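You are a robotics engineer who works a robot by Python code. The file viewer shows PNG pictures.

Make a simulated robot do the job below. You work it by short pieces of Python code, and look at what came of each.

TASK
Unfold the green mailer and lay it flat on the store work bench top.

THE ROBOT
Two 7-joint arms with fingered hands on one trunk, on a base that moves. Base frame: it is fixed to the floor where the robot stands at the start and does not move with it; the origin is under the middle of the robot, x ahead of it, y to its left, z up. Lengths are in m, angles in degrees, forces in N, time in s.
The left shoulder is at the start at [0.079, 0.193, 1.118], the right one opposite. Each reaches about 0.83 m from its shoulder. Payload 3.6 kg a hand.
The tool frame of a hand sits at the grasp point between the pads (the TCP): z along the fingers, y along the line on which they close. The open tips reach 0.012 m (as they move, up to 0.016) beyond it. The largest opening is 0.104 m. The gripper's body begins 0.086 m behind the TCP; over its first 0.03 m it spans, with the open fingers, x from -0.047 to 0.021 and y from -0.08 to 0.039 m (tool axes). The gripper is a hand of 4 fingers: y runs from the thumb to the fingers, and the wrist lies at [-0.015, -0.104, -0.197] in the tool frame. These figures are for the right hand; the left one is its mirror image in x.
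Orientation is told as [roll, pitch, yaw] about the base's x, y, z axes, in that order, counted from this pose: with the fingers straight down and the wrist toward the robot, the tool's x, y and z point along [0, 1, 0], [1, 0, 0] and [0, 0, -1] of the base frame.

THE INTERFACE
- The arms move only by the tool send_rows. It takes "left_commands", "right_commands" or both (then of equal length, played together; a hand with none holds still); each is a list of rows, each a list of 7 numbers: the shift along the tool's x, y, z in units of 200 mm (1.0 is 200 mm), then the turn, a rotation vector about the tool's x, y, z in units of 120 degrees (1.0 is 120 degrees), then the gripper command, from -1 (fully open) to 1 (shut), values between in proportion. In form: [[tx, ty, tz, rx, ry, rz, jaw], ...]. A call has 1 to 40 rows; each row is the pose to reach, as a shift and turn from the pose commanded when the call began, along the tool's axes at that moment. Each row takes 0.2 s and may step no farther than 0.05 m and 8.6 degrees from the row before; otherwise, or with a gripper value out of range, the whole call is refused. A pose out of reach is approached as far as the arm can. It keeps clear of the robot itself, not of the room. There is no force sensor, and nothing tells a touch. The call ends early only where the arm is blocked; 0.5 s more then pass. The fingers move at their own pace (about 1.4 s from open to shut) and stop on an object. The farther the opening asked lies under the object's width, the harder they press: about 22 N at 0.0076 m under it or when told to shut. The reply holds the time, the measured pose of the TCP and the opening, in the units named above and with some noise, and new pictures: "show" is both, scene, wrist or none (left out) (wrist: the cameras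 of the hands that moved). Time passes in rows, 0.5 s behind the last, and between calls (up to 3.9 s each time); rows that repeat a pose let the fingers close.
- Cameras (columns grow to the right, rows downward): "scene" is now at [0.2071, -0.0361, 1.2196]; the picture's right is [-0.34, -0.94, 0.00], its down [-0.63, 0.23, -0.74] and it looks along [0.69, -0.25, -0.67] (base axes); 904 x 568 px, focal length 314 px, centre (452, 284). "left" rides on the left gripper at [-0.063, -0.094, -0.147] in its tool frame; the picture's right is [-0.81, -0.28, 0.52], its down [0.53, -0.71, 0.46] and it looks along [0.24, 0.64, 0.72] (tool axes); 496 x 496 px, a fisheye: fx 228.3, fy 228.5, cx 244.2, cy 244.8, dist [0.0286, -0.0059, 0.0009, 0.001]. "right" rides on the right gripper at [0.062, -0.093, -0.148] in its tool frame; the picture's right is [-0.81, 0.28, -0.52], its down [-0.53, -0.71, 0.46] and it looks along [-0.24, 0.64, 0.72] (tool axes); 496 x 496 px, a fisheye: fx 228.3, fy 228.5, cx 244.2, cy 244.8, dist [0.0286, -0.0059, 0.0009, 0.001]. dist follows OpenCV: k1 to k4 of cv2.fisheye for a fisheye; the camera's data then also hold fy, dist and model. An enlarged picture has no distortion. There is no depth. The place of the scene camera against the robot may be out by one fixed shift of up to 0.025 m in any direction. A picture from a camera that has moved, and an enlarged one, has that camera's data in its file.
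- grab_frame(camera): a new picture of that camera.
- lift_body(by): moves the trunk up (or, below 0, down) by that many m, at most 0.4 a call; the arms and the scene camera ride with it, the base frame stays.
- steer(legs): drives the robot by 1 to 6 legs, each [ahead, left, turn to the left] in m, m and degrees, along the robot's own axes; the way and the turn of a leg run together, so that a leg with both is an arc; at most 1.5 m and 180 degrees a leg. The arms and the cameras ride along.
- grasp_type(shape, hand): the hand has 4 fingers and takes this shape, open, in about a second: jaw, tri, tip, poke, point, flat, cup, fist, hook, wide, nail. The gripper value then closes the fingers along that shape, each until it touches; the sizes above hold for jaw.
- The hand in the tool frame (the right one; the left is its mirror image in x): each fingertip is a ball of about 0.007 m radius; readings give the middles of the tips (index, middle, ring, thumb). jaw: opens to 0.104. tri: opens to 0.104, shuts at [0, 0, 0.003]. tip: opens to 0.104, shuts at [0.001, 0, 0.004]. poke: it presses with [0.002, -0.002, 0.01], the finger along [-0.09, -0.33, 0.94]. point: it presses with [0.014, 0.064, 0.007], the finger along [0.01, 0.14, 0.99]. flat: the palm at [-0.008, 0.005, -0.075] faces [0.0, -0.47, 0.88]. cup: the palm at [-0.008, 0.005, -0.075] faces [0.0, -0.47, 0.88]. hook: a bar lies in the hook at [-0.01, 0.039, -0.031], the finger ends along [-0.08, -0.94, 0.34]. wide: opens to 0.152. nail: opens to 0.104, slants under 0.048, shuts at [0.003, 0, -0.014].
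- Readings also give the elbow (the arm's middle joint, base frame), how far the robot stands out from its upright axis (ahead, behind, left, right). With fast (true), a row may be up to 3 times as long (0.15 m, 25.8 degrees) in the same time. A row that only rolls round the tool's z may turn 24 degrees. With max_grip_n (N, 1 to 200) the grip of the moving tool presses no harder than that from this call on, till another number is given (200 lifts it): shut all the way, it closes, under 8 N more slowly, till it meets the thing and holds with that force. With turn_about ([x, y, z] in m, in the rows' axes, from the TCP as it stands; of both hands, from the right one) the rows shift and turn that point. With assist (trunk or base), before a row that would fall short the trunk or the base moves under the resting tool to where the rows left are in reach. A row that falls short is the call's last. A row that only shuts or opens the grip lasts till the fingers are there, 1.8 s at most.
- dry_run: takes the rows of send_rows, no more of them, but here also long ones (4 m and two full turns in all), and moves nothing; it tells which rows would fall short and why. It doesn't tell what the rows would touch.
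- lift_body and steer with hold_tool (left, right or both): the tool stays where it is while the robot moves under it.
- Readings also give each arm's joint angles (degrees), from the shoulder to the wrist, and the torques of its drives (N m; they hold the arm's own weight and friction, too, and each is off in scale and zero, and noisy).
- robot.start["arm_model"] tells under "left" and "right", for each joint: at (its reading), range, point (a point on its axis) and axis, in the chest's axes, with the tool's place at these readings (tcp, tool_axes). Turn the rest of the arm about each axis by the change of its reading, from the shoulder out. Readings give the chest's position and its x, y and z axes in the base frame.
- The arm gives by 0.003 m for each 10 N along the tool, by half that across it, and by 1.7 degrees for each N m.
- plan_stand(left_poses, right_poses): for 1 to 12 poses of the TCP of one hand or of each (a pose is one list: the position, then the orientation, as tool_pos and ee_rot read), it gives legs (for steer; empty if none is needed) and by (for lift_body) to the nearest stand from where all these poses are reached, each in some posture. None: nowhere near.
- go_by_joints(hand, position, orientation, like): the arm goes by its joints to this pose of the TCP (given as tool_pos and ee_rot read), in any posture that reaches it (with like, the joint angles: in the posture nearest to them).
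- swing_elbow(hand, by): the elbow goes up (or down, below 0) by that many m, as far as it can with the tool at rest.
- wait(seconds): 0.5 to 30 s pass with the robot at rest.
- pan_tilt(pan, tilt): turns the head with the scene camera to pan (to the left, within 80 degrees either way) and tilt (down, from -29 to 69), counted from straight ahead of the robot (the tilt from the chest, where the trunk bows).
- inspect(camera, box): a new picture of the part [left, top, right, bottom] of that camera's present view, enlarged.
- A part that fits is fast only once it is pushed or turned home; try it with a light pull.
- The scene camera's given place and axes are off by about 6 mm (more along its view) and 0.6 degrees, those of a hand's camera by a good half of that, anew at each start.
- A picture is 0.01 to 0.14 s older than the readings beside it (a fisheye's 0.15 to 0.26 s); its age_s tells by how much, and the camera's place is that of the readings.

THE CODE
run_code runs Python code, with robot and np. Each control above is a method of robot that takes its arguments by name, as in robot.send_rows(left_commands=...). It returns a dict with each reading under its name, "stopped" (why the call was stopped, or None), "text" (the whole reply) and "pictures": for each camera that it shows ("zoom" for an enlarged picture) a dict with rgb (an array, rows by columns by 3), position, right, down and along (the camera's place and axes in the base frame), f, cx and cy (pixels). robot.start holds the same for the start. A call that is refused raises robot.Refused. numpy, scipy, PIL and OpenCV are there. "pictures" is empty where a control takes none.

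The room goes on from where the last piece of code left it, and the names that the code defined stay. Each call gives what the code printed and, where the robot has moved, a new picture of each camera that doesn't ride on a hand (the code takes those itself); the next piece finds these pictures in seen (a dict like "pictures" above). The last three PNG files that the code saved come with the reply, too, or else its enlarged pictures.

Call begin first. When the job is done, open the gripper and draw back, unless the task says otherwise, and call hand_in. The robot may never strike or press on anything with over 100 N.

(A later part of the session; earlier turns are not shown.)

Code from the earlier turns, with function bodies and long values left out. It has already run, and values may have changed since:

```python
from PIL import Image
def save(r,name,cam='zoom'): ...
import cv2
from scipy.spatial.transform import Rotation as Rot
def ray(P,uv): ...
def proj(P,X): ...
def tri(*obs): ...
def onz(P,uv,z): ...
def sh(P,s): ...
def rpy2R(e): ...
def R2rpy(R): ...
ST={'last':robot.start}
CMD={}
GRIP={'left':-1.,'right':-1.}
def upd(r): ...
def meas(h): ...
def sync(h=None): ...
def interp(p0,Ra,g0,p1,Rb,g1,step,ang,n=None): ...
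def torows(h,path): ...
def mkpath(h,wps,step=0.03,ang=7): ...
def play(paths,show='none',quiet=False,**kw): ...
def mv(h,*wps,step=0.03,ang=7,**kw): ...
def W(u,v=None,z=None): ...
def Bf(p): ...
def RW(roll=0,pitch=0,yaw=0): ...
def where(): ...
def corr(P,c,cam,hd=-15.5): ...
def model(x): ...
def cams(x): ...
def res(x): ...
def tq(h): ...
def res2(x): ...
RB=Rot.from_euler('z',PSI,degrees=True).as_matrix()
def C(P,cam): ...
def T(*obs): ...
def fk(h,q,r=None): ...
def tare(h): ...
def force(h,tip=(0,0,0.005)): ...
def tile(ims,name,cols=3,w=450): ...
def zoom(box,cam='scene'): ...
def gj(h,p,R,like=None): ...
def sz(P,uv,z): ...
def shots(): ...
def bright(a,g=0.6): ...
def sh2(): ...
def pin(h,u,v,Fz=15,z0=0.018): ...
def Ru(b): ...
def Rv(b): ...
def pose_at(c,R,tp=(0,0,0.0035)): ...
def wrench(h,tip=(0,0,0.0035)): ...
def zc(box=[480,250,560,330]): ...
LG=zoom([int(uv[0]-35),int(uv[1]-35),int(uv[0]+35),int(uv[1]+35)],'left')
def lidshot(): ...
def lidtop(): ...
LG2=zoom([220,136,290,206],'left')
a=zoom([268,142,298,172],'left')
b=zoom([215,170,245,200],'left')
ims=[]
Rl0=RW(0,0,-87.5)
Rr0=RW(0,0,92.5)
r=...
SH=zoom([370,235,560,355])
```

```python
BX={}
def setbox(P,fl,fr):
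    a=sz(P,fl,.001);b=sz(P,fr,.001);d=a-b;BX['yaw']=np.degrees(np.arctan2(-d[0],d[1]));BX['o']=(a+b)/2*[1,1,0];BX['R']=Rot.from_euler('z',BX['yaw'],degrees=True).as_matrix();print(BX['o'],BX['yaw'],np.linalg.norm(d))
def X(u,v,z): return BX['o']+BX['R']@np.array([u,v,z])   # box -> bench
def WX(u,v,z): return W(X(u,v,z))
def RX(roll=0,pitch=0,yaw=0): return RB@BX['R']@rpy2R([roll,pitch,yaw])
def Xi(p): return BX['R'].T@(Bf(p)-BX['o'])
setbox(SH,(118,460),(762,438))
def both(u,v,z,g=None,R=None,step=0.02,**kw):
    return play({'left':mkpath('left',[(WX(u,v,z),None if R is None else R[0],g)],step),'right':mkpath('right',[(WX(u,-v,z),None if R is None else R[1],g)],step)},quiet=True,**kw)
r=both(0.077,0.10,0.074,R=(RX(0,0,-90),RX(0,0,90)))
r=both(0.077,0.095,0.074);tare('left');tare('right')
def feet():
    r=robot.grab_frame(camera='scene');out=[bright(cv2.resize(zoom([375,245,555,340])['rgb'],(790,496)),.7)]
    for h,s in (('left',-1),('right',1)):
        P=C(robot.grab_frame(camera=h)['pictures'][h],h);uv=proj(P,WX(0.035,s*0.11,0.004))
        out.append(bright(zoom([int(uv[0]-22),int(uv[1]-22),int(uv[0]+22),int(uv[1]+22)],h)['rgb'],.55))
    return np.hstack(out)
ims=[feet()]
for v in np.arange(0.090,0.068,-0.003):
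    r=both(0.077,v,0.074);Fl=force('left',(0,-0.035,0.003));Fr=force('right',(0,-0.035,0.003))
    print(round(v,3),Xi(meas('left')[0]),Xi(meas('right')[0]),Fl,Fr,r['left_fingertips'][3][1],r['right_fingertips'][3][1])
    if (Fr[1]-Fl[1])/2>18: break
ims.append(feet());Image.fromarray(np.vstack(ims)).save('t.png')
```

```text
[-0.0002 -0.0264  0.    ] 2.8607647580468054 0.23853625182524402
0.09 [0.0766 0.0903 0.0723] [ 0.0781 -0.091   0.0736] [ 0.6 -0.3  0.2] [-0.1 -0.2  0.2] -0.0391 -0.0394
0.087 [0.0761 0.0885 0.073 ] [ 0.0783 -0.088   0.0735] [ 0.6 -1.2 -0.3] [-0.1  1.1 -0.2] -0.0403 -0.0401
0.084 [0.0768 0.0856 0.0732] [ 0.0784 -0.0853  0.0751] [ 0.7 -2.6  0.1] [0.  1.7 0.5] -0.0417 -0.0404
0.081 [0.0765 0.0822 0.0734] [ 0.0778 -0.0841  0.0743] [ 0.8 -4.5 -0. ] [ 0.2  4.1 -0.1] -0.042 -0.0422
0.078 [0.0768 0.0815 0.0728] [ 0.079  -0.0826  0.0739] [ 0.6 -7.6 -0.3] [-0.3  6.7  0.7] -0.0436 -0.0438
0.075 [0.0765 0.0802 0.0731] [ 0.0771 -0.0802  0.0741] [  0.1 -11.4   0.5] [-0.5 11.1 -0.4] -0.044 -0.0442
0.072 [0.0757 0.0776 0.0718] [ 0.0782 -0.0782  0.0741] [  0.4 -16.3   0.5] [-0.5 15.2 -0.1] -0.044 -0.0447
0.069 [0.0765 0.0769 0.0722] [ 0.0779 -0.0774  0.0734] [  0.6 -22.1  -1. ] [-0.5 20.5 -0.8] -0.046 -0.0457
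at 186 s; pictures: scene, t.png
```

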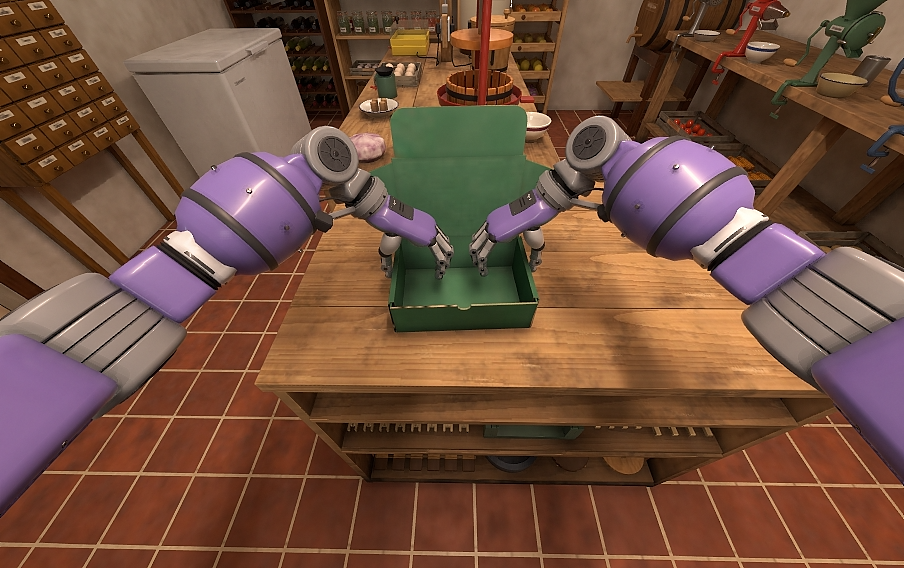

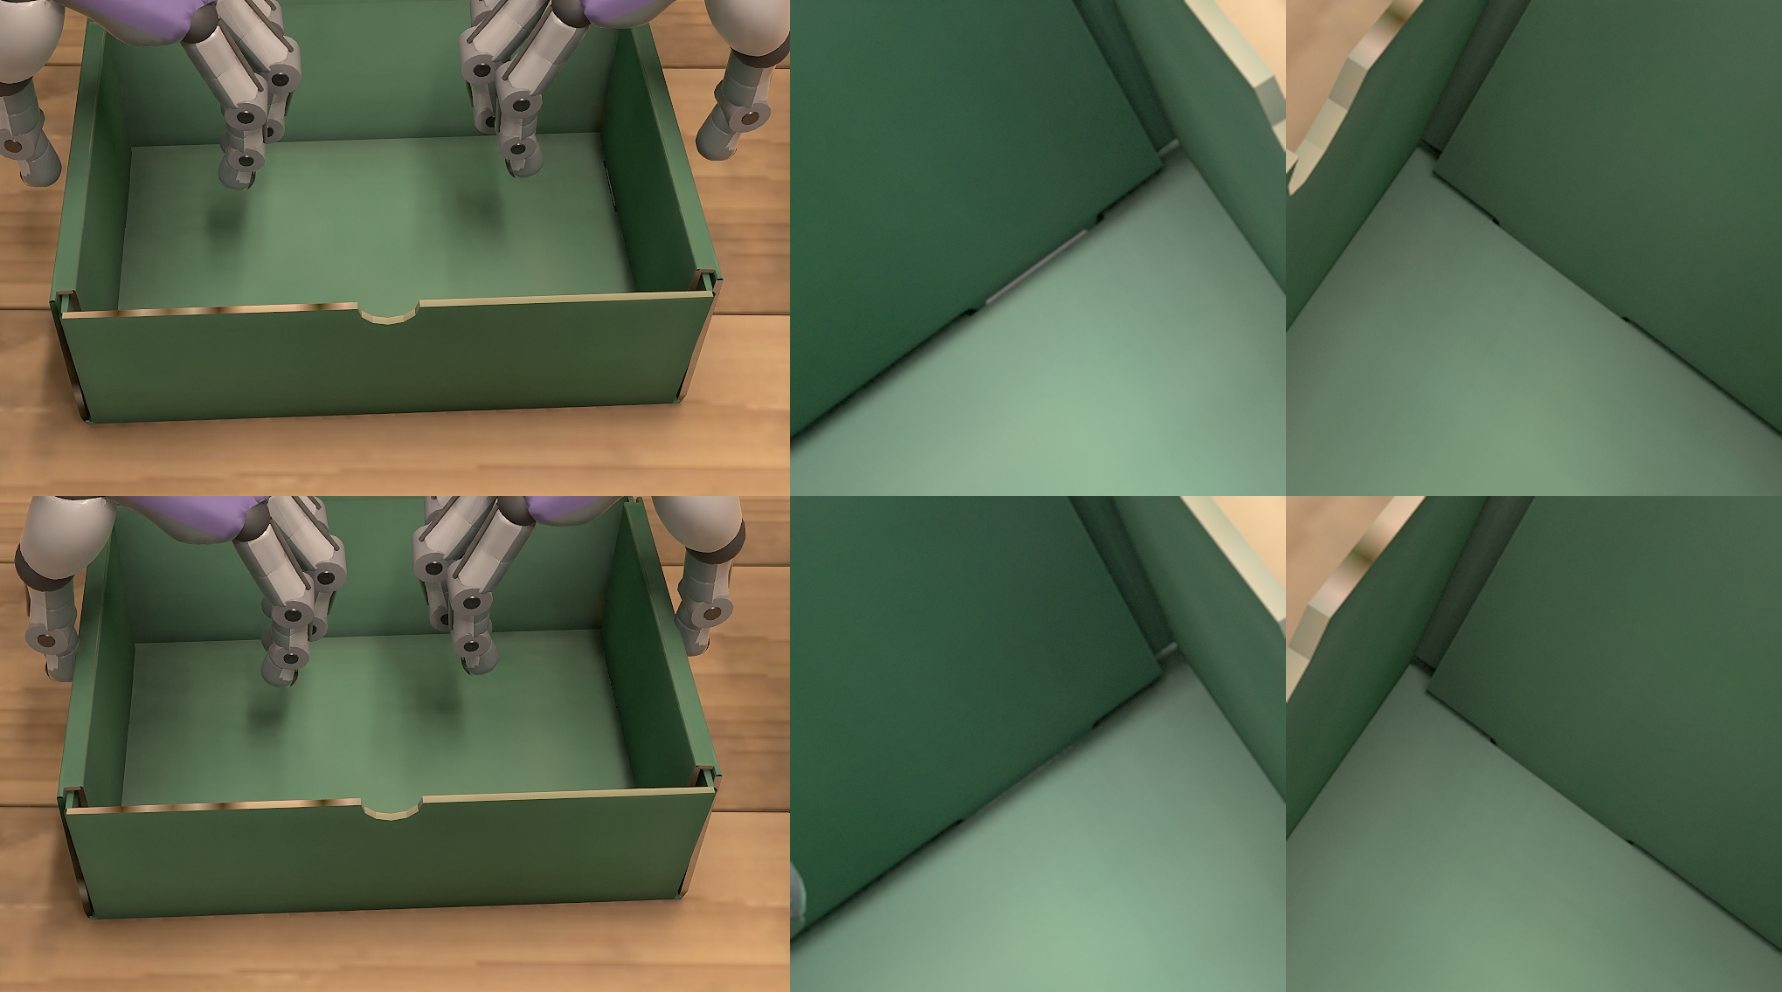

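```python
def feet2():
    out=[]
    for h,s in (('left',-1),('right',1)):
        P=C(robot.grab_frame(camera=h)['pictures'][h],h);uv=proj(P,WX(0.016,s*0.11,0.004))
        out.append(bright(zoom([int(uv[0]-12),int(uv[1]-12),int(uv[0]+12),int(uv[1]+12)],h)['rgb'],.5))
    for h,s in (('left',1),('right',-1)):
        P=C(robot.grab_frame(camera=h)['pictures'][h],h);uv=proj(P,WX(0.002,s*0.113,0.076))
        out.append(bright(zoom([int(uv[0]-20),int(uv[1]-20),int(uv[0]+20),int(uv[1]+20)],h)['rgb'],.7))
    return np.hstack(out)
ims=[feet2()]
for v in (0.066,0.064):
    r=both(0.077,v,0.074);Fl=force('left',(0,-0.035,0.003));Fr=force('right',(0,-0.035,0.003))
    print(round(v,3),Xi(meas('left')[0]),Xi(meas('right')[0]),Fl,Fr,r['left_fingertips'][3][1],r['right_fingertips'][3][1])
ims.append(feet2())
r=both(0.077,0.098,0.074,step=0.008)
ims.append(feet2())
Image.fromarray(np.vstack(ims)).save('t.png')
```

```text
0.066 [0.0772 0.0768 0.0731] [ 0.0778 -0.077   0.0733] [  0.5 -26.9   0.3] [-0.7 25.  -1.6] -0.0458 -0.0457
0.064 [0.0769 0.0772 0.0724] [ 0.0772 -0.0783  0.0741] [  0.5 -30.2  -1.7] [-0.3 28.  -2.3] -0.0465 -0.0457
at 189 s; pictures: scene, t.png
```

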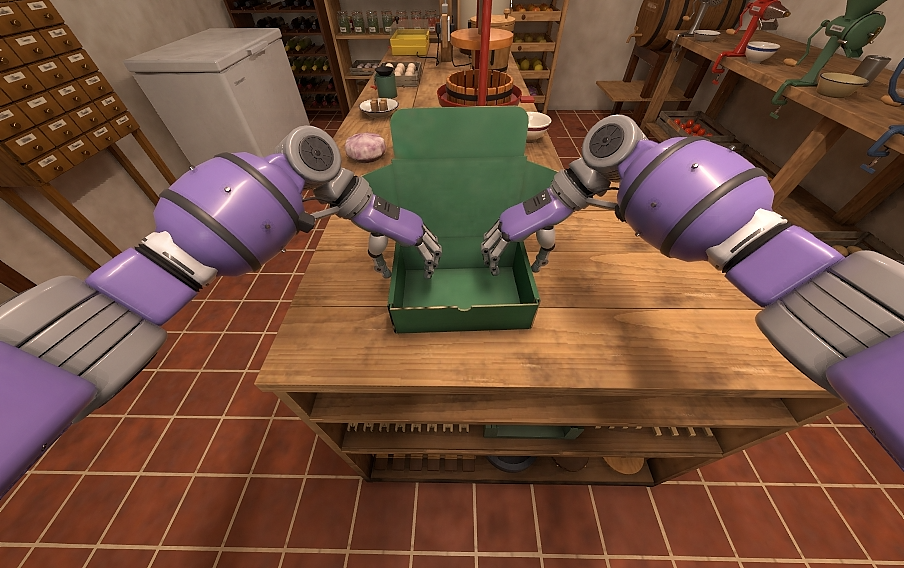

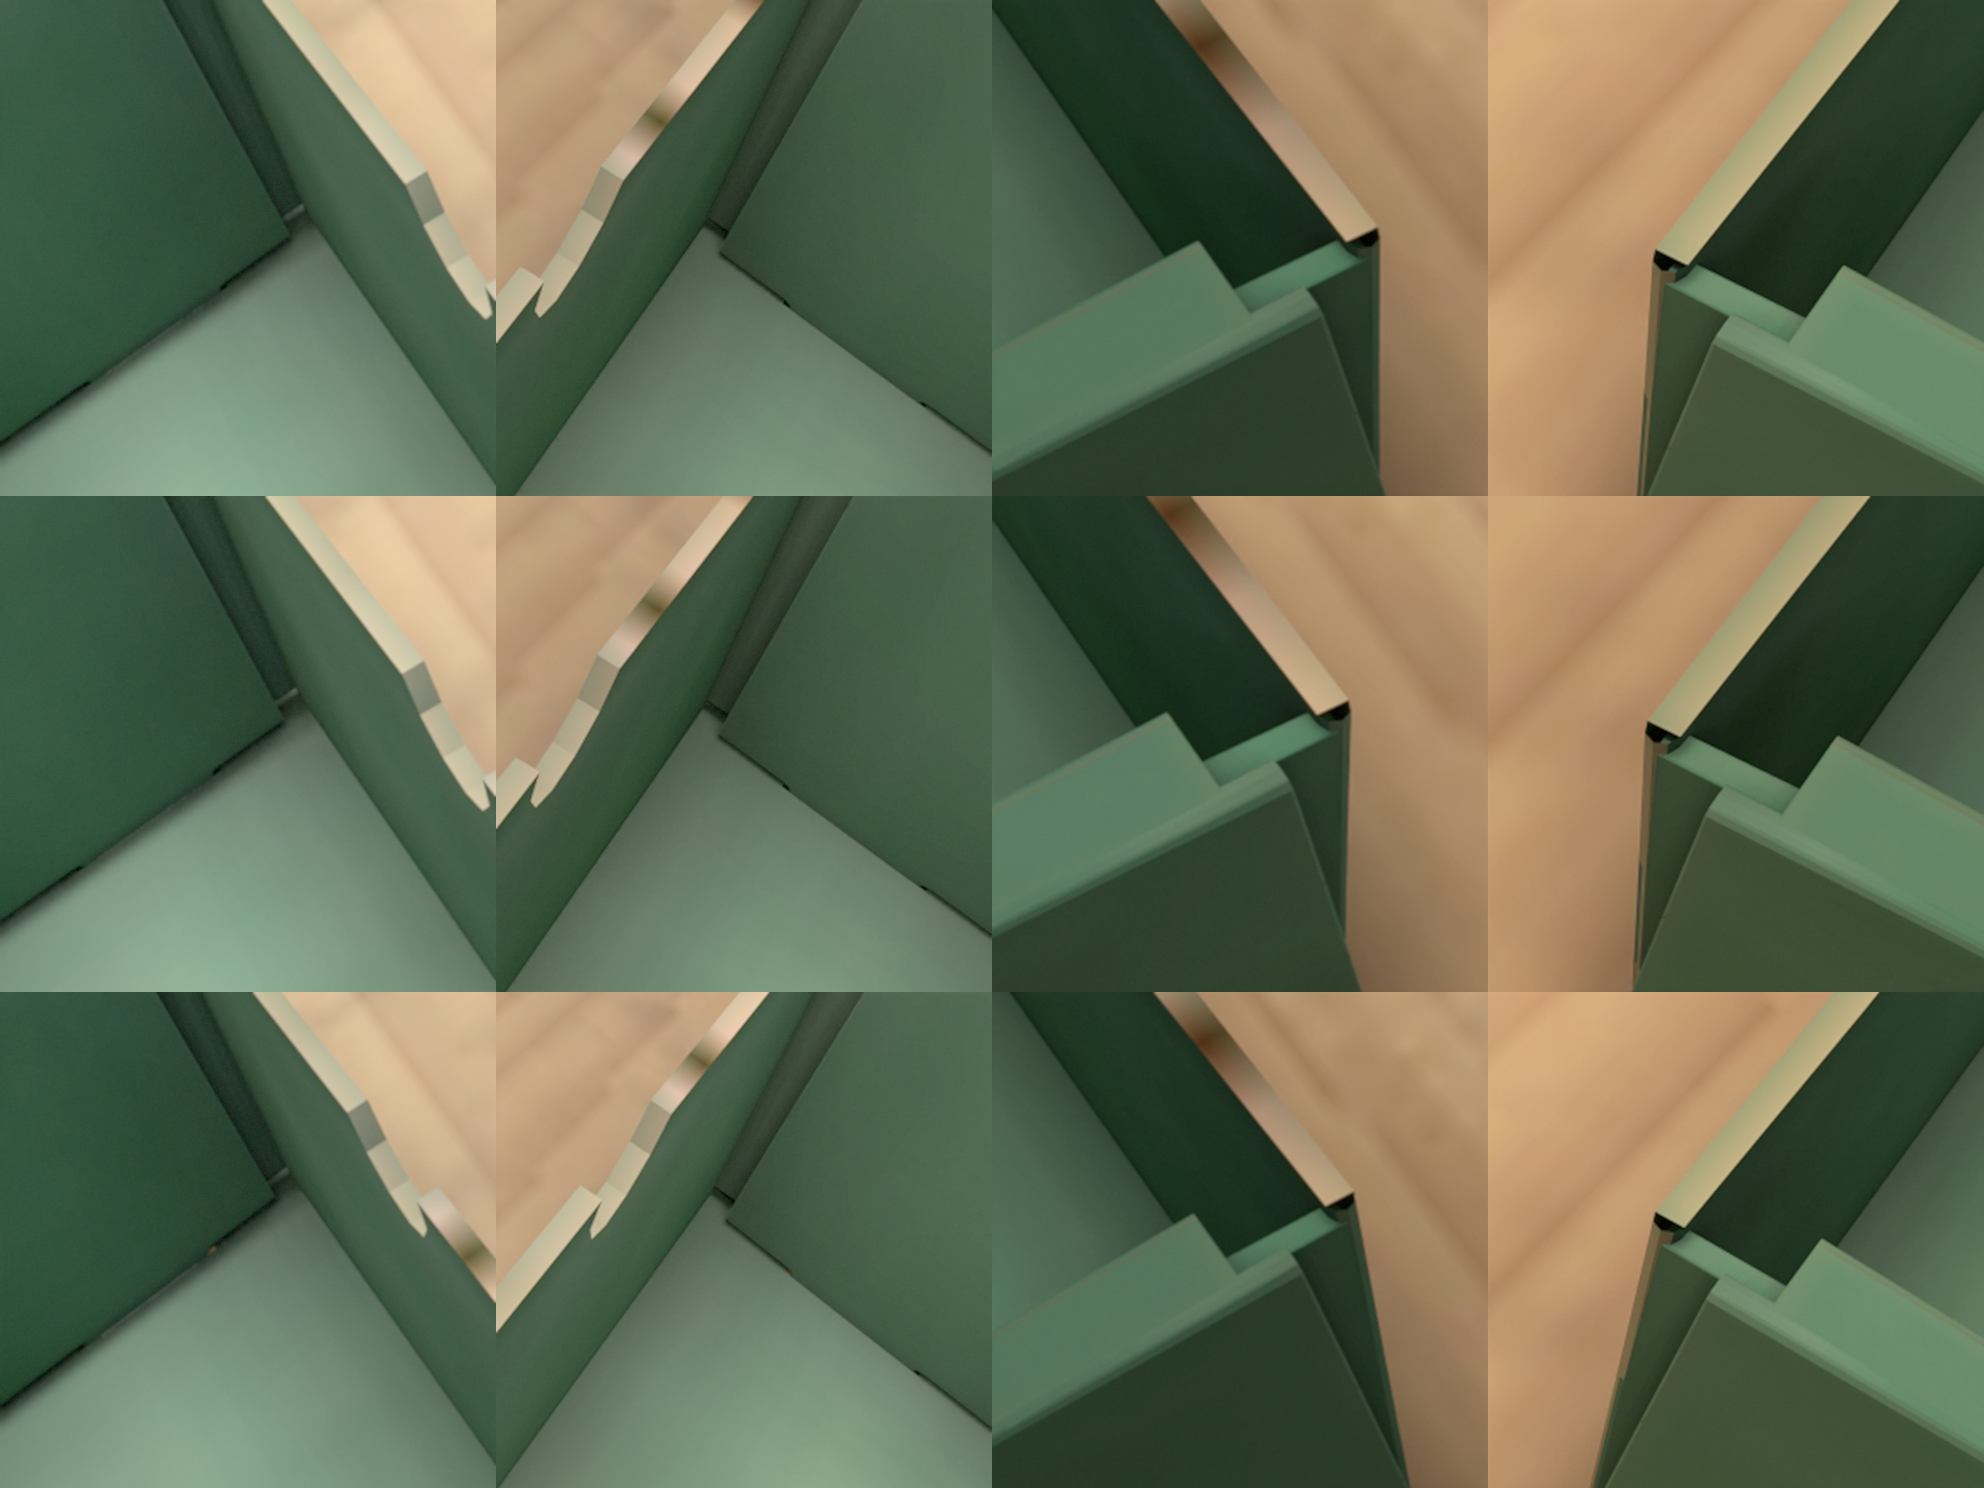

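```python
r=both(0.077,0.11,0.12)
SI=zoom([370,235,560,355]);Image.fromarray(SI['rgb']).save('z1.png')
r=both(0.077,0.11,0.12,g=0.1);print(r['left_fingertips'],r['right_fingertips'])
```

```text
[[-0.006, 0.0302, 0.004], [0.0104, 0.0297, 0.0041], [0.028, 0.031, -0.0004], [-0.0006, -0.0312, 0.0038]] [[0.0057, 0.03, 0.0038], [-0.0113, 0.0312, 0.0042], [-0.0289, 0.0313, 0.0], [0.0005, -0.0308, 0.003]]
at 191 s; pictures: scene, z1.png
```

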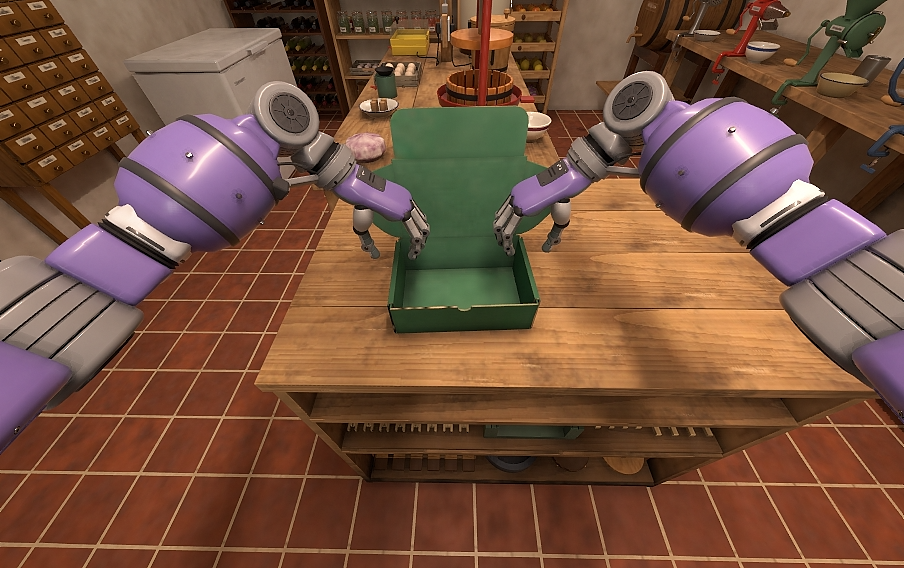

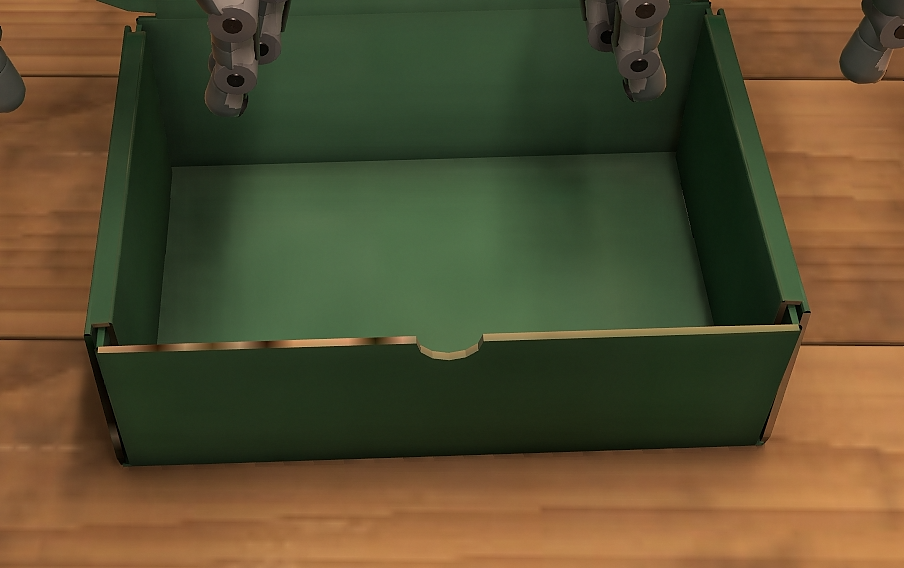

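```python
setbox(SI,(124,464),(766,443))
def Rbx(ax,b): M=RB@BX['R'];return M@Rot.from_euler(ax,b,degrees=True).as_matrix()@M.T
SG_={'left':1,'right':-1}
def hookR(h,b,p=4): s=SG_[h];return Rbx('x',-s*b)@Rbx('y',p)@RX(0,0,-90*s)
def TP(h): return np.array([SG_[h]*0.011,0.0305,0.0035])
def hookpose(h,u,v,z,b):
    R=hookR(h,b);return (WX(u,SG_[h]*v,z)-R@TP(h),R)
def hook2(v,z,b=15,u=0.077,step=0.02,**kw):
    vv=v if np.ndim(v) else (v,v);zz=z if np.ndim(z) else (z,z)
    return play({h:mkpath(h,[hookpose(h,u,vv[i],zz[i],b)],step) for i,h in enumerate(('left','right'))},quiet=True,**kw)
def tipc(h,i=1):
    p,R=meas(h);return Xi(p+R@np.array(ST['last'][h+'_fingertips'][i]))
hook2(0.115,0.105);hook2(0.115,0.094);tare('left');tare('right')
for z in np.arange(0.091,0.079,-0.0015):
    hook2(0.115,z);Fl=force('left',TP('left'));Fr=force('right',TP('right'));print(round(z,4),tipc('left'),tipc('right'),Fl,Fr)
    if Fl[2]<-4 and Fr[2]<-4: break
Image.fromarray(zoom([370,215,560,335])['rgb']).save('z1.png')
```

```text
[-0.0017 -0.0281  0.    ] 2.7583337046882743 0.2379012456173843
0.091 [0.0751 0.1145 0.0904] [ 0.0783 -0.1148  0.092 ] [-0.3 -0.   0.4] [0.  0.  0.2]
0.0895 [0.0761 0.1151 0.0889] [ 0.078  -0.1146  0.0902] [ 0.2 -0.3 -0.8] [ 0.2  0.5 -0.2]
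0.088 [0.0761 0.1151 0.0886] [ 0.078  -0.1155  0.0891] [-0.3 -0.1 -1.9] [ 0.5  0.2 -1.6]
0.0865 [0.0763 0.1152 0.0897] [ 0.078  -0.1151  0.089 ] [-0.7  0.2 -2.7] [ 0.5 -1.1 -3.3]
0.085 [0.0763 0.1154 0.0891] [ 0.0767 -0.1136  0.0888] [-0.3 -0.1 -7.2] [ 1.  -1.1 -4.2]
at 196 s; pictures: scene, z1.png
```

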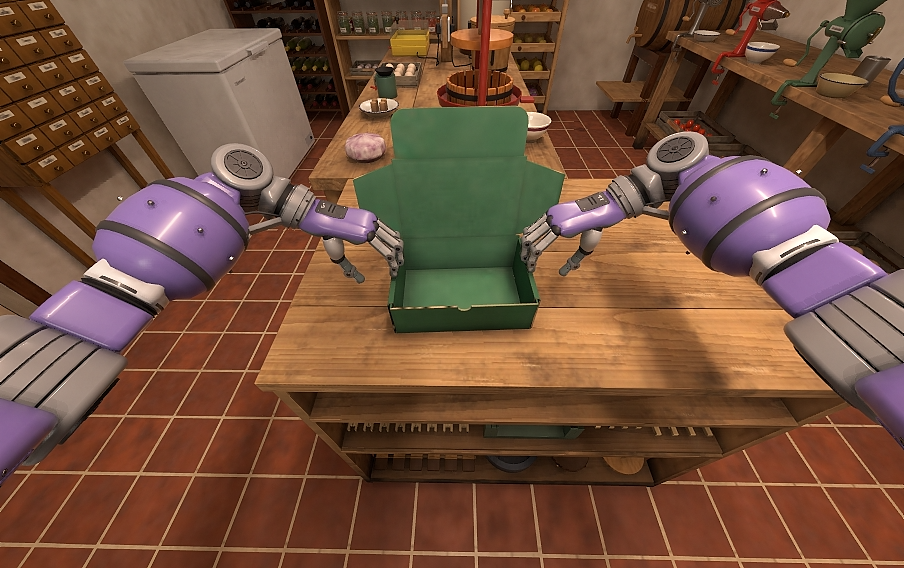

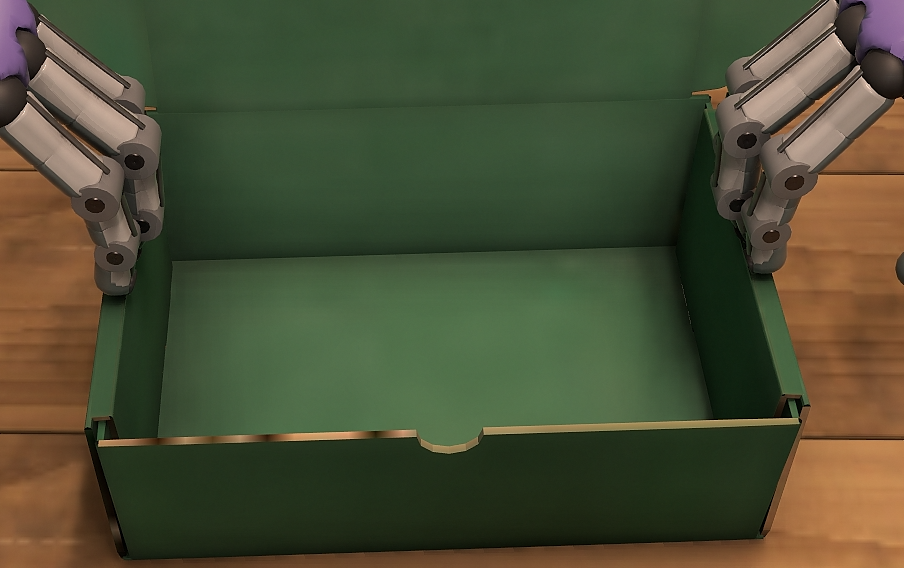

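```python
hook2(0.115,0.095);hook2(0.096,0.095);hook2(0.096,0.0795);hook2(0.099,0.0795);tare('left');tare('right')
def scn(box=[375,235,555,340],g=.7,w=800): 
    a=zoom(box)['rgb'];return bright(cv2.resize(a,(w,int(w*568/904)),interpolation=cv2.INTER_AREA),g)
ims=[scn()]
for v in np.arange(0.103,0.128,0.003):
    r=hook2(v,0.0795);Fl=force('left',TP('left'));Fr=force('right',TP('right'));print(round(v,4),tipc('left'),tipc('right'),Fl,Fr)
    if (Fl[1]-Fr[1])/2>24: break
ims.append(scn());tile(ims,'t.png',2,800)
Image.fromarray(feet2()).save('t2.png')
```

```text
0.103 [0.0764 0.1014 0.0797] [ 0.0773 -0.1034  0.0787] [-0.1  0.8  0.5] [-0.2  0.5 -0.6]
0.106 [0.0759 0.1042 0.0795] [ 0.0769 -0.1049  0.079 ] [ 0.1  2.1 -0.8] [-0.4 -1.8  0.1]
0.109 [0.0737 0.1067 0.0803] [ 0.0772 -0.1047  0.0807] [ 0.   5.3 -1. ] [-0.1 -4.7 -0.1]
0.112 [0.076  0.1062 0.0799] [ 0.0763 -0.106   0.0794] [ 0.4  9.8 -1.5] [-0.1 -8.6 -1.4]
0.115 [0.075  0.1088 0.0797] [ 0.0775 -0.1091  0.0854] [-0.3 12.6 -1. ] [-0.2 -9.6 -6.5]
0.118 [0.0742 0.1087 0.0801] [ 0.0768 -0.1095  0.0856] [-0.9 16.9 -1.9] [  0.3 -13.2  -6.2]
0.121 [0.0748 0.1151 0.0854] [ 0.0765 -0.111   0.0858] [-0.6 16.6 -8.3] [  0.8 -16.4  -6.7]
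0.124 [0.0749 0.1128 0.085 ] [ 0.0757 -0.1099  0.0858] [ 1.1 17.9 -9.3] [ -0.3 -21.2  -6.3]
0.127 [0.0764 0.1156 0.0862] [ 0.0765 -0.1113  0.0856] [ 0.4 23.7 -9.4] [ -0.1 -26.7  -6.1]
at 205 s; pictures: scene, t.png, t2.png
```

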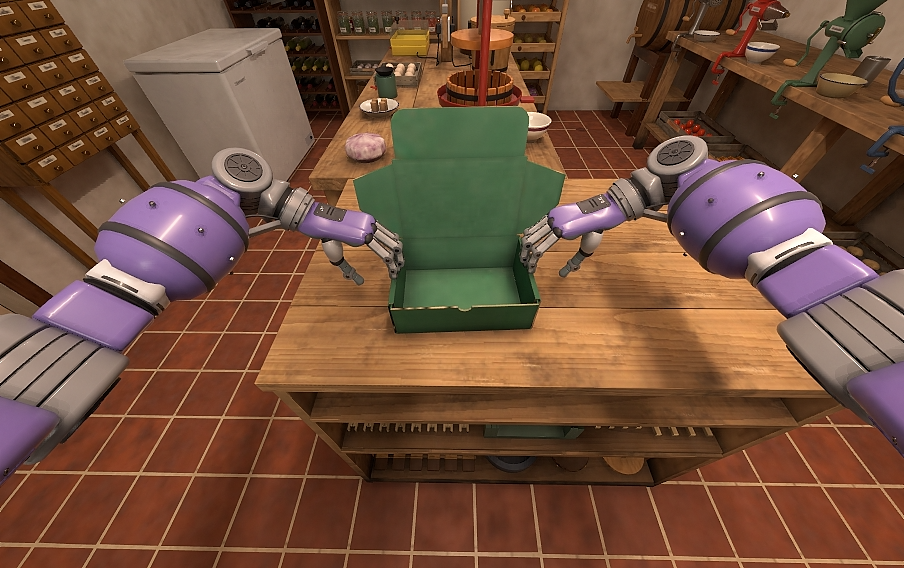

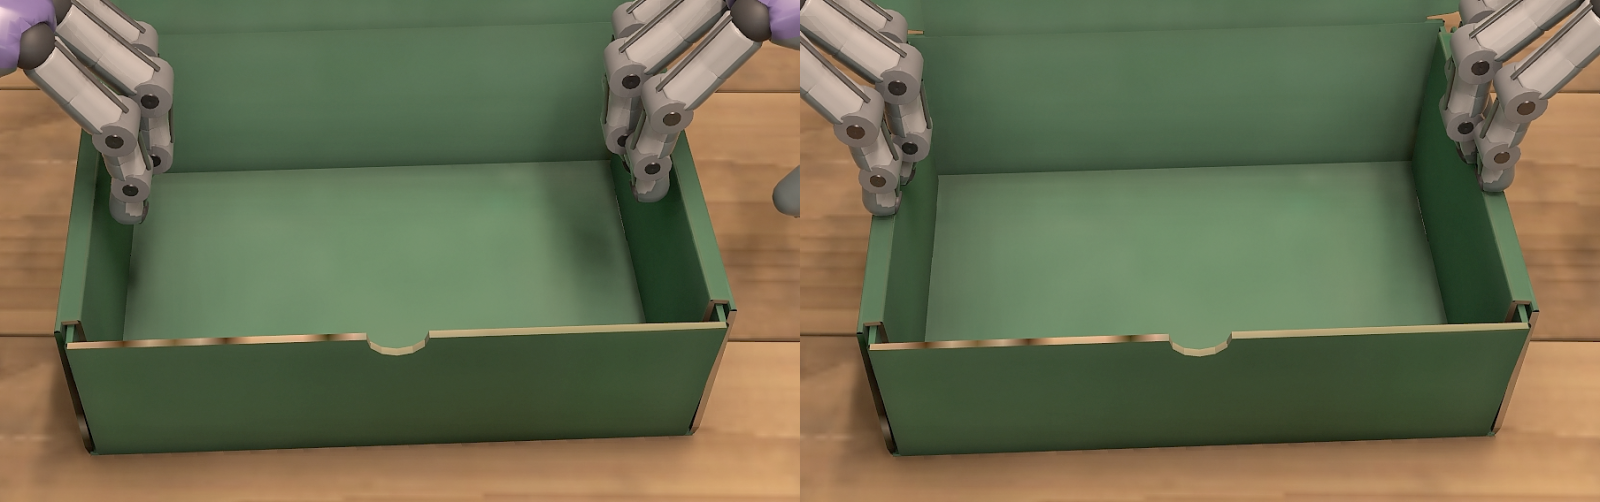

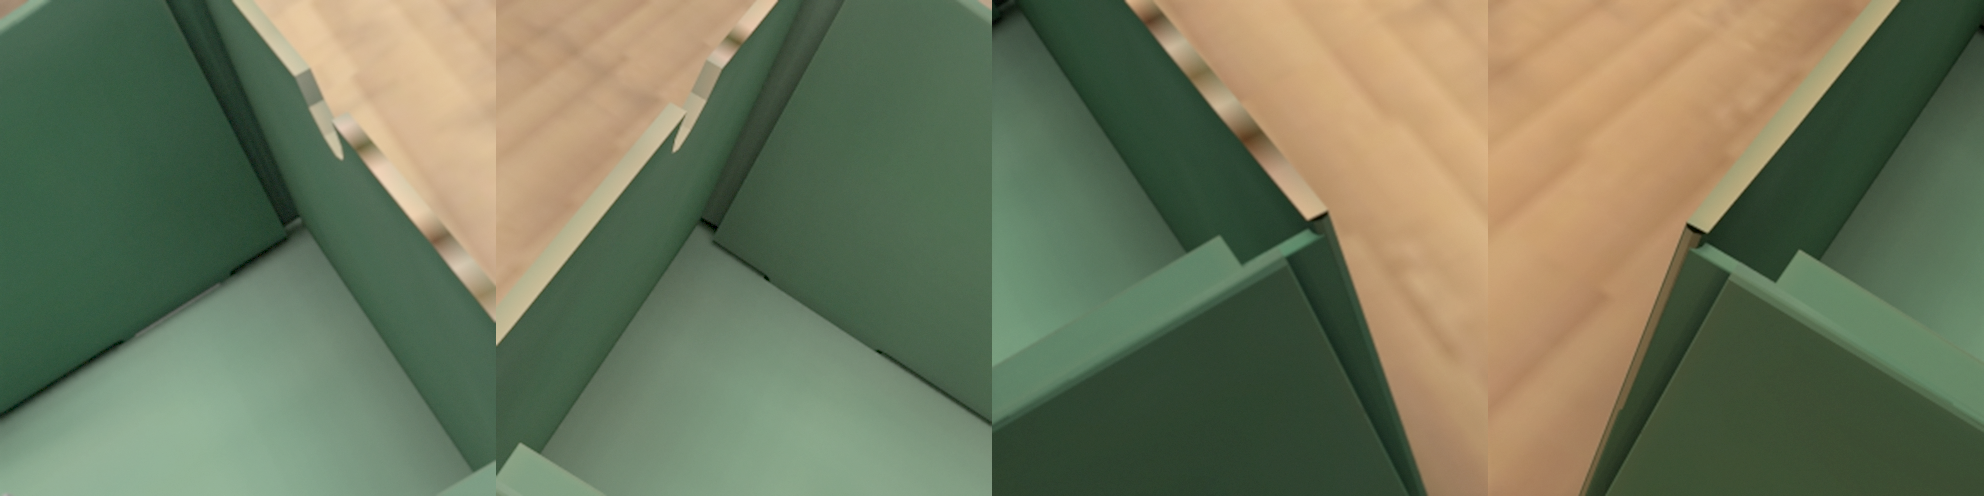

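```python
a=zoom([380,250,415,285]);b=zoom([512,245,547,280])
tile([bright(a['rgb'][:,168:736],.7),bright(b['rgb'][:,168:736],.7)],'t.png',2,700)
ims=[]
for h,o in (('left','right'),('right','left')):
    P=C(robot.grab_frame(camera=h)['pictures'][h],h);uv=proj(P,W(X(*tipc(o))));print(uv)
    ims.append(bright(zoom([int(uv[0]-22),int(uv[1]-22),int(uv[0]+22),int(uv[1]+22)],h)['rgb'],.7))
tile(ims,'t2.png',2,700)
for h in ('left','right'): print([tipc(h,i) for i in range(3)],ST['last'][h+'_fingertips'],R2rpy((RB@BX['R']).T@meas(h)[1]))
```

```text
[219.6336 187.1949]
[273.3207 184.6449]
[array([0.0591, 0.1182, 0.0872]), array([0.0764, 0.1156, 0.0862]), array([0.0921, 0.1175, 0.0886])] [[-0.0064, 0.0317, 0.0044], [0.011, 0.0338, 0.0049], [0.0265, 0.0325, 0.0009], [-0.0006, -0.0312, 0.0038]] [ -3.9    -16.4    -90.5905]
[array([ 0.0598, -0.1155,  0.0869]), array([ 0.0765, -0.1113,  0.0856]), array([ 0.0936, -0.114 ,  0.0886])] [[0.0059, 0.0318, 0.0035], [-0.011, 0.0351, 0.0049], [-0.0278, 0.033, 0.0002], [0.0005, -0.0308, 0.003]] [  3.1    -16.4     91.3095]
at 205 s; pictures: t.png, t2.png
```

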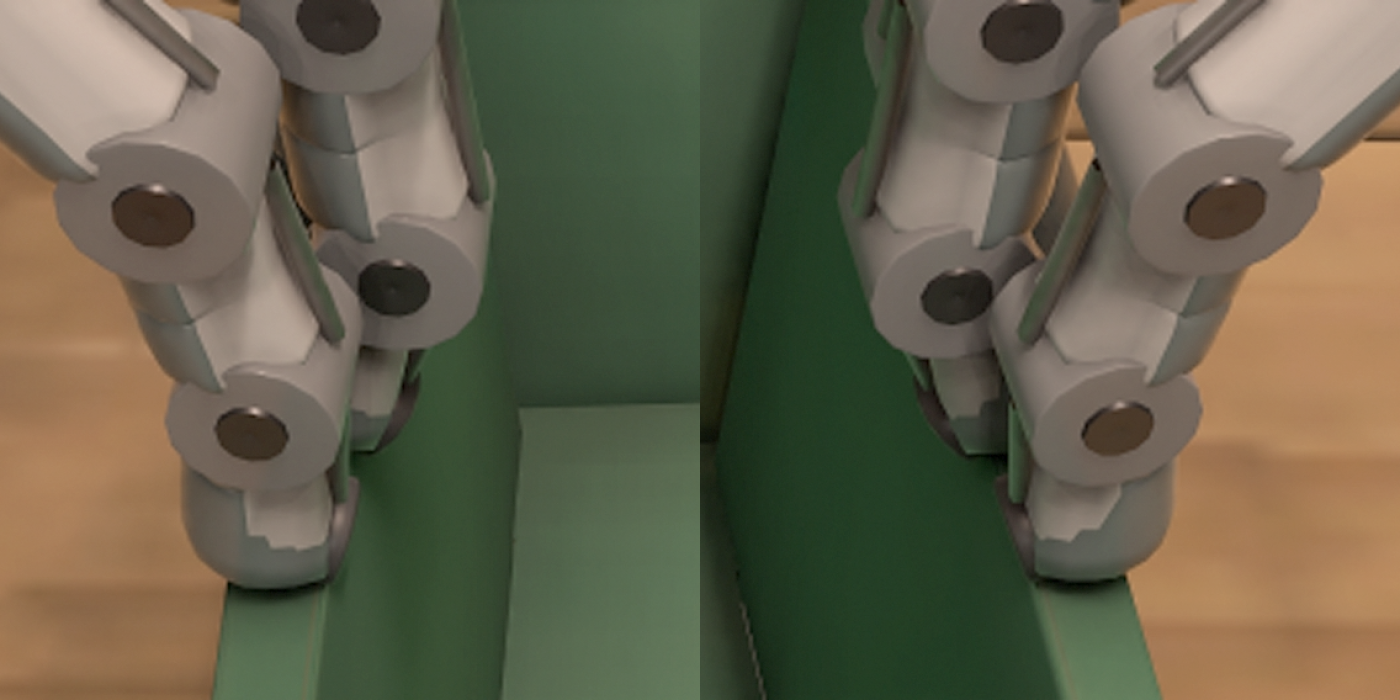

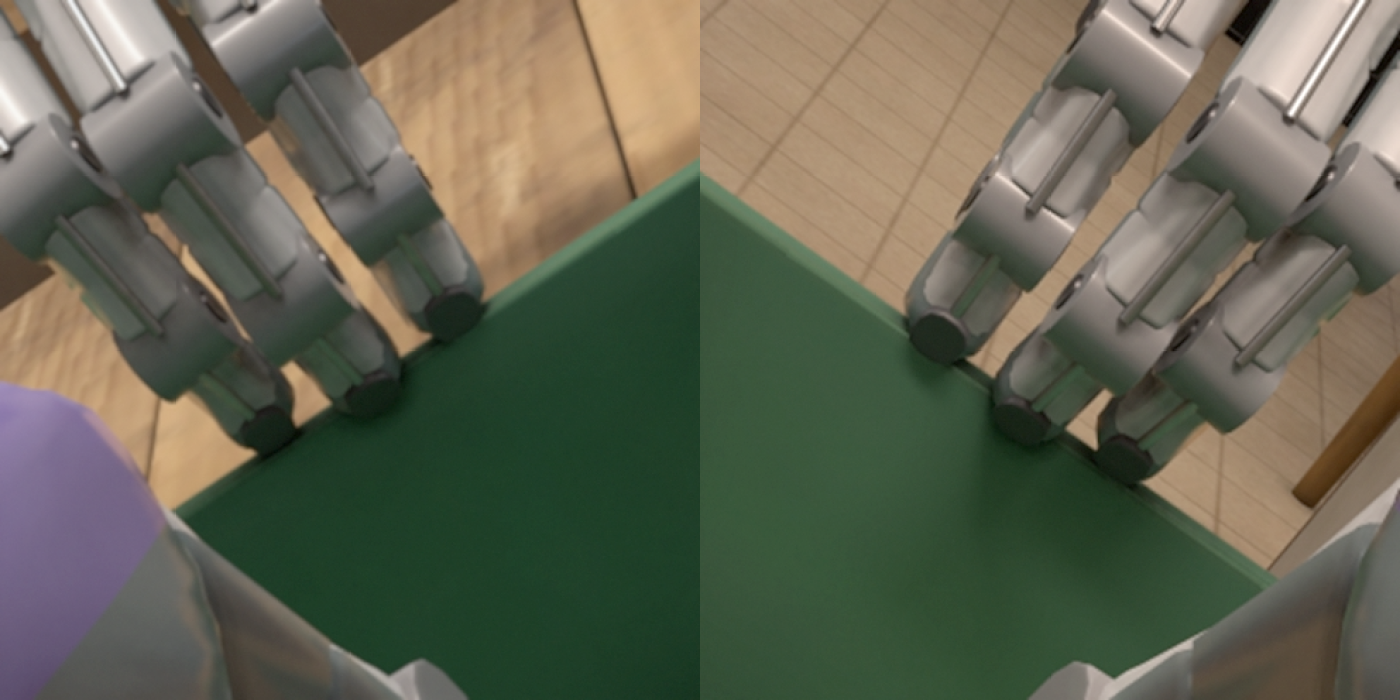

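```python
for v,z in ((0.127,0.082),(0.127,0.084),(0.130,0.084),(0.133,0.084)):
    r=hook2(v,z);Fl=force('left',TP('left'));Fr=force('right',TP('right'));print(round(v,4),z,tipc('left'),tipc('right'),Fl,Fr)
    if (Fl[1]-Fr[1])/2>31 or (Fl[1]-Fr[1])/2<8: break
Image.fromarray(feet2()).save('t2.png')
Image.fromarray(scn(w=904)).save('t.png')
```

```text
0.127 0.082 [0.0746 0.1129 0.0856] [ 0.0762 -0.1115  0.0868] [-1.2 26.8 -5.1] [  1.4 -24.9  -4.4]
0.127 0.084 [0.0746 0.114  0.0865] [ 0.0762 -0.1113  0.0869] [-0.4 29.2 -1.4] [  0.3 -24.9  -2.1]
0.13 0.084 [0.0755 0.1597 0.0877] [ 0.0748 -0.1565  0.0874] [ 0.4  0.4 -0.2] [-0.   0.4 -0.7]
at 208 s; pictures: scene, t2.png, t.png
```

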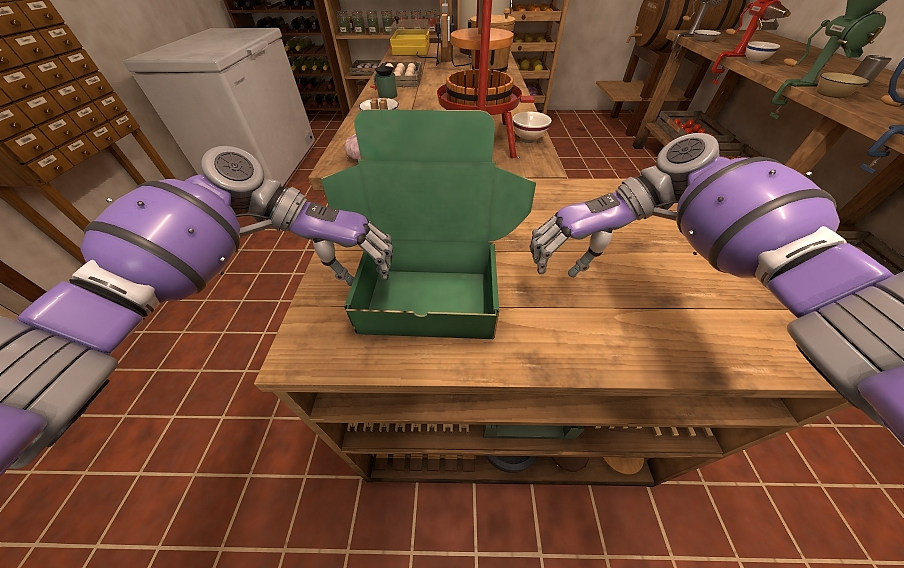

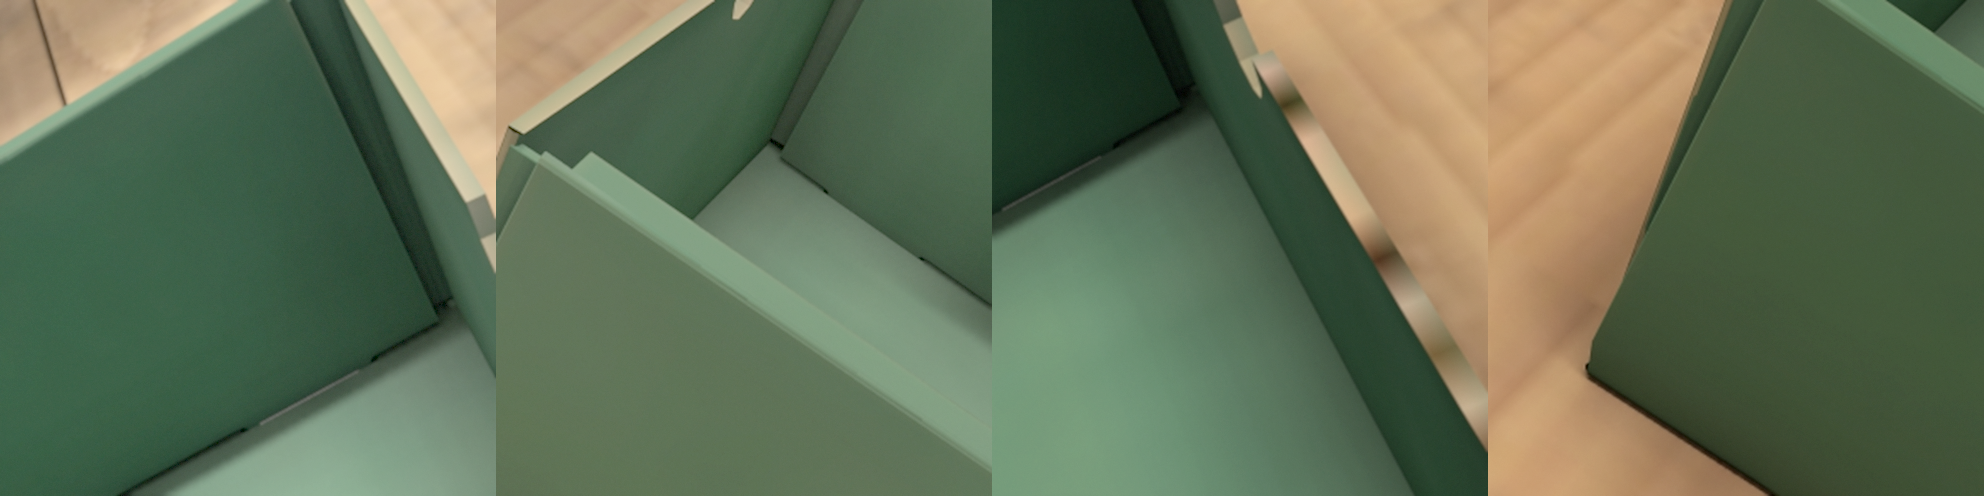

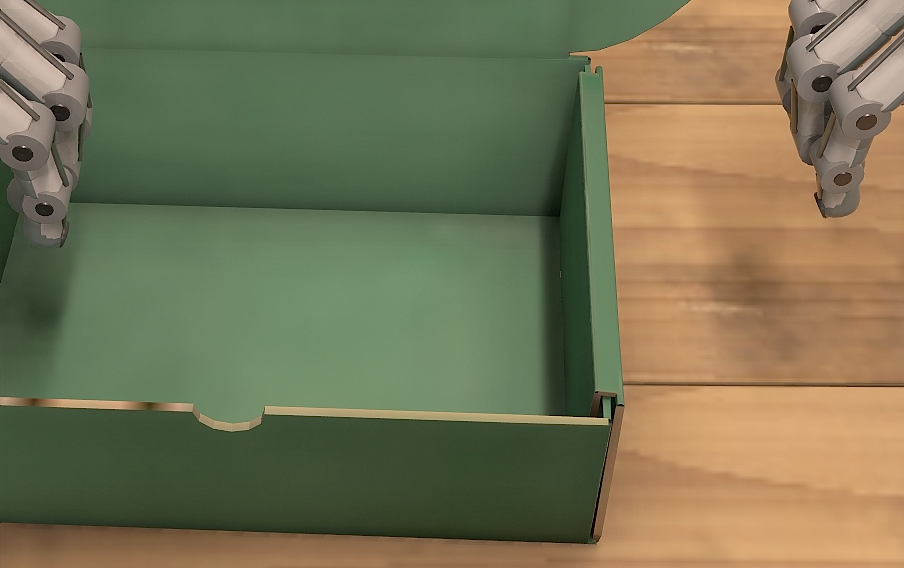

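```python
print(r['stopped'],r['text'][:300])
r=upd(robot.wait(seconds=1.0));print(tipc('left'),tipc('right'))
for h in ('left','right'): print(meas(h)[0]-CMD[h][0])
```

```text
None t: 207.4
left_tool_pos: [0.6181, -0.0841, 0.9005]
left_ee_rot: [-3.9, -15.1, -103.7]
left_finger_gap: 0.039
left_shape: jaw
left_fingertips: [[-0.0062, 0.0191, 0.0025], [0.0102, 0.004, -0.0075], [0.0271, 0.0237, -0.0015], [-0.0001, -0.0318, 0.0025]]
left_joint angles: [80.8, 32.6, -42.6, 64.1, 102.5
[0.0759 0.131  0.0833] [ 0.0773 -0.1306  0.0858]
[-0.0013  0.0011 -0.0002]
[ 0.0003 -0.0006  0.0021]
at 209 s; pictures: scene
```

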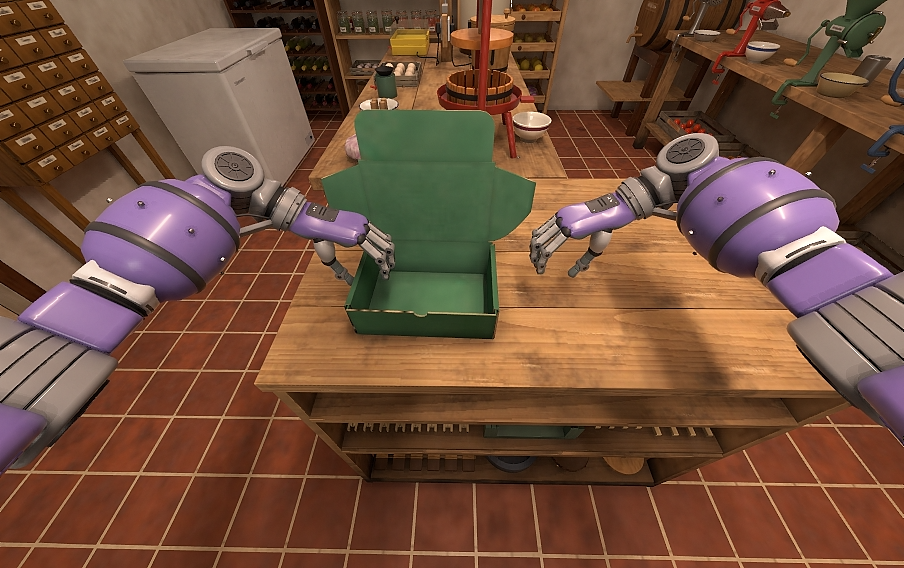

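```python
r=play({'left':mkpath('left',[(CMD['left'][0]+[0,0,0.06],)]),'right':mkpath('right',[(CMD['right'][0]+[0,0,0.05],)])},quiet=True)
r=upd(robot.grasp_type(shape='poke',hand='right'))
PK=np.array([0.0027,-0.0003,0.0031])
def tipb(h,i=0):
    p,R=meas(h);return Bf(p+R@np.array(ST['last'][h+'_fingertips'][i]))
def pk(c,b,yaw=90): 
    R=Ru(b)@RW(0,0,yaw);return (W(c)-R@PK,R)
r=mv('right',pk((0.04,-0.26,0.10),15),pk((0.04,-0.26,0.03),15))
TOUCH=[]
for b in (35,19,0,-18,-35,-48):
    r=mv('right',pk((0.04,-0.26,0.025),b),pk((0.04,-0.26,0.014),b),quiet=True);tare('right')
    for z in np.arange(0.011,-0.002,-0.0015):
        r=mv('right',pk((0.04,-0.26,z),b),quiet=True);F=force('right')
        if F[2]<-3.5 and tipb('right')[2]-z>0.0015: break
    zs=[tipb('right')[2]]
    for i in range(3): upd(robot.wait(seconds=0.5));zs.append(tipb('right')[2])
    print(b,round(z,4),np.round(zs,4),np.mean(zs).round(4),F,ST['last']['right_fingertips'][0],ST['last']['right_joint angles']);TOUCH.append((b,np.mean(zs)))
    if b==-48: Image.fromarray(bright(zoom([540,230,660,330])['rgb'],.8)).save('z1.png')
    r=mv('right',pk((0.04,-0.26,0.025),b),quiet=True)
```

```text
right err [-0.4  0.3  2.6] mm 0.2 deg gap 0.0002 q [77.4, 44.3, -44.6, 55.5, 111.5, -86.4, -91.1]
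35 -0.001 [0.0111 0.0111 0.0111 0.0111] 0.0111 [ 0.4  0.  -0.3] [0.0029, -0.0009, 0.0032] [83.1, 32.0, -43.8, 16.1, 122.6, -101.9, -115.7]
19 -0.001 [0.0114 0.0115 0.0114 0.0114] 0.0114 [-0.1  0.4 -0.7] [0.0029, -0.0009, 0.0032] [76.5, 43.2, -46.6, 50.1, 116.3, -85.8, -97.4]
0 -0.001 [0.0106 0.0107 0.0107 0.0106] 0.0107 [-0.5 -0.4 -0. ] [0.0029, -0.0009, 0.0032] [79.9, 46.9, -54.4, 66.9, 101.6, -78.7, -80.9]
-18 -0.001 [0.0113 0.0113 0.0113 0.0113] 0.0113 [ 0.  -0.2 -0.3] [0.0029, -0.0009, 0.0032] [85.9, 45.6, -63.4, 75.7, 85.7, -79.7, -65.1]
-35 -0.001 [0.0115 0.0116 0.0117 0.0117] 0.0117 [ 0.4 -0.4 -1.3] [0.0029, -0.0009, 0.0032] [89.9, 40.3, -70.2, 78.2, 71.4, -86.2, -54.0]
-48 -0.001 [0.012 0.012 0.012 0.012] 0.012 [ 0.  -0.  -0.1] [0.0029, -0.0009, 0.0032] [92.6, 35.0, -77.3, 77.3, 63.0, -91.7, -47.5]
at 266 s; pictures: scene, z1.png
```

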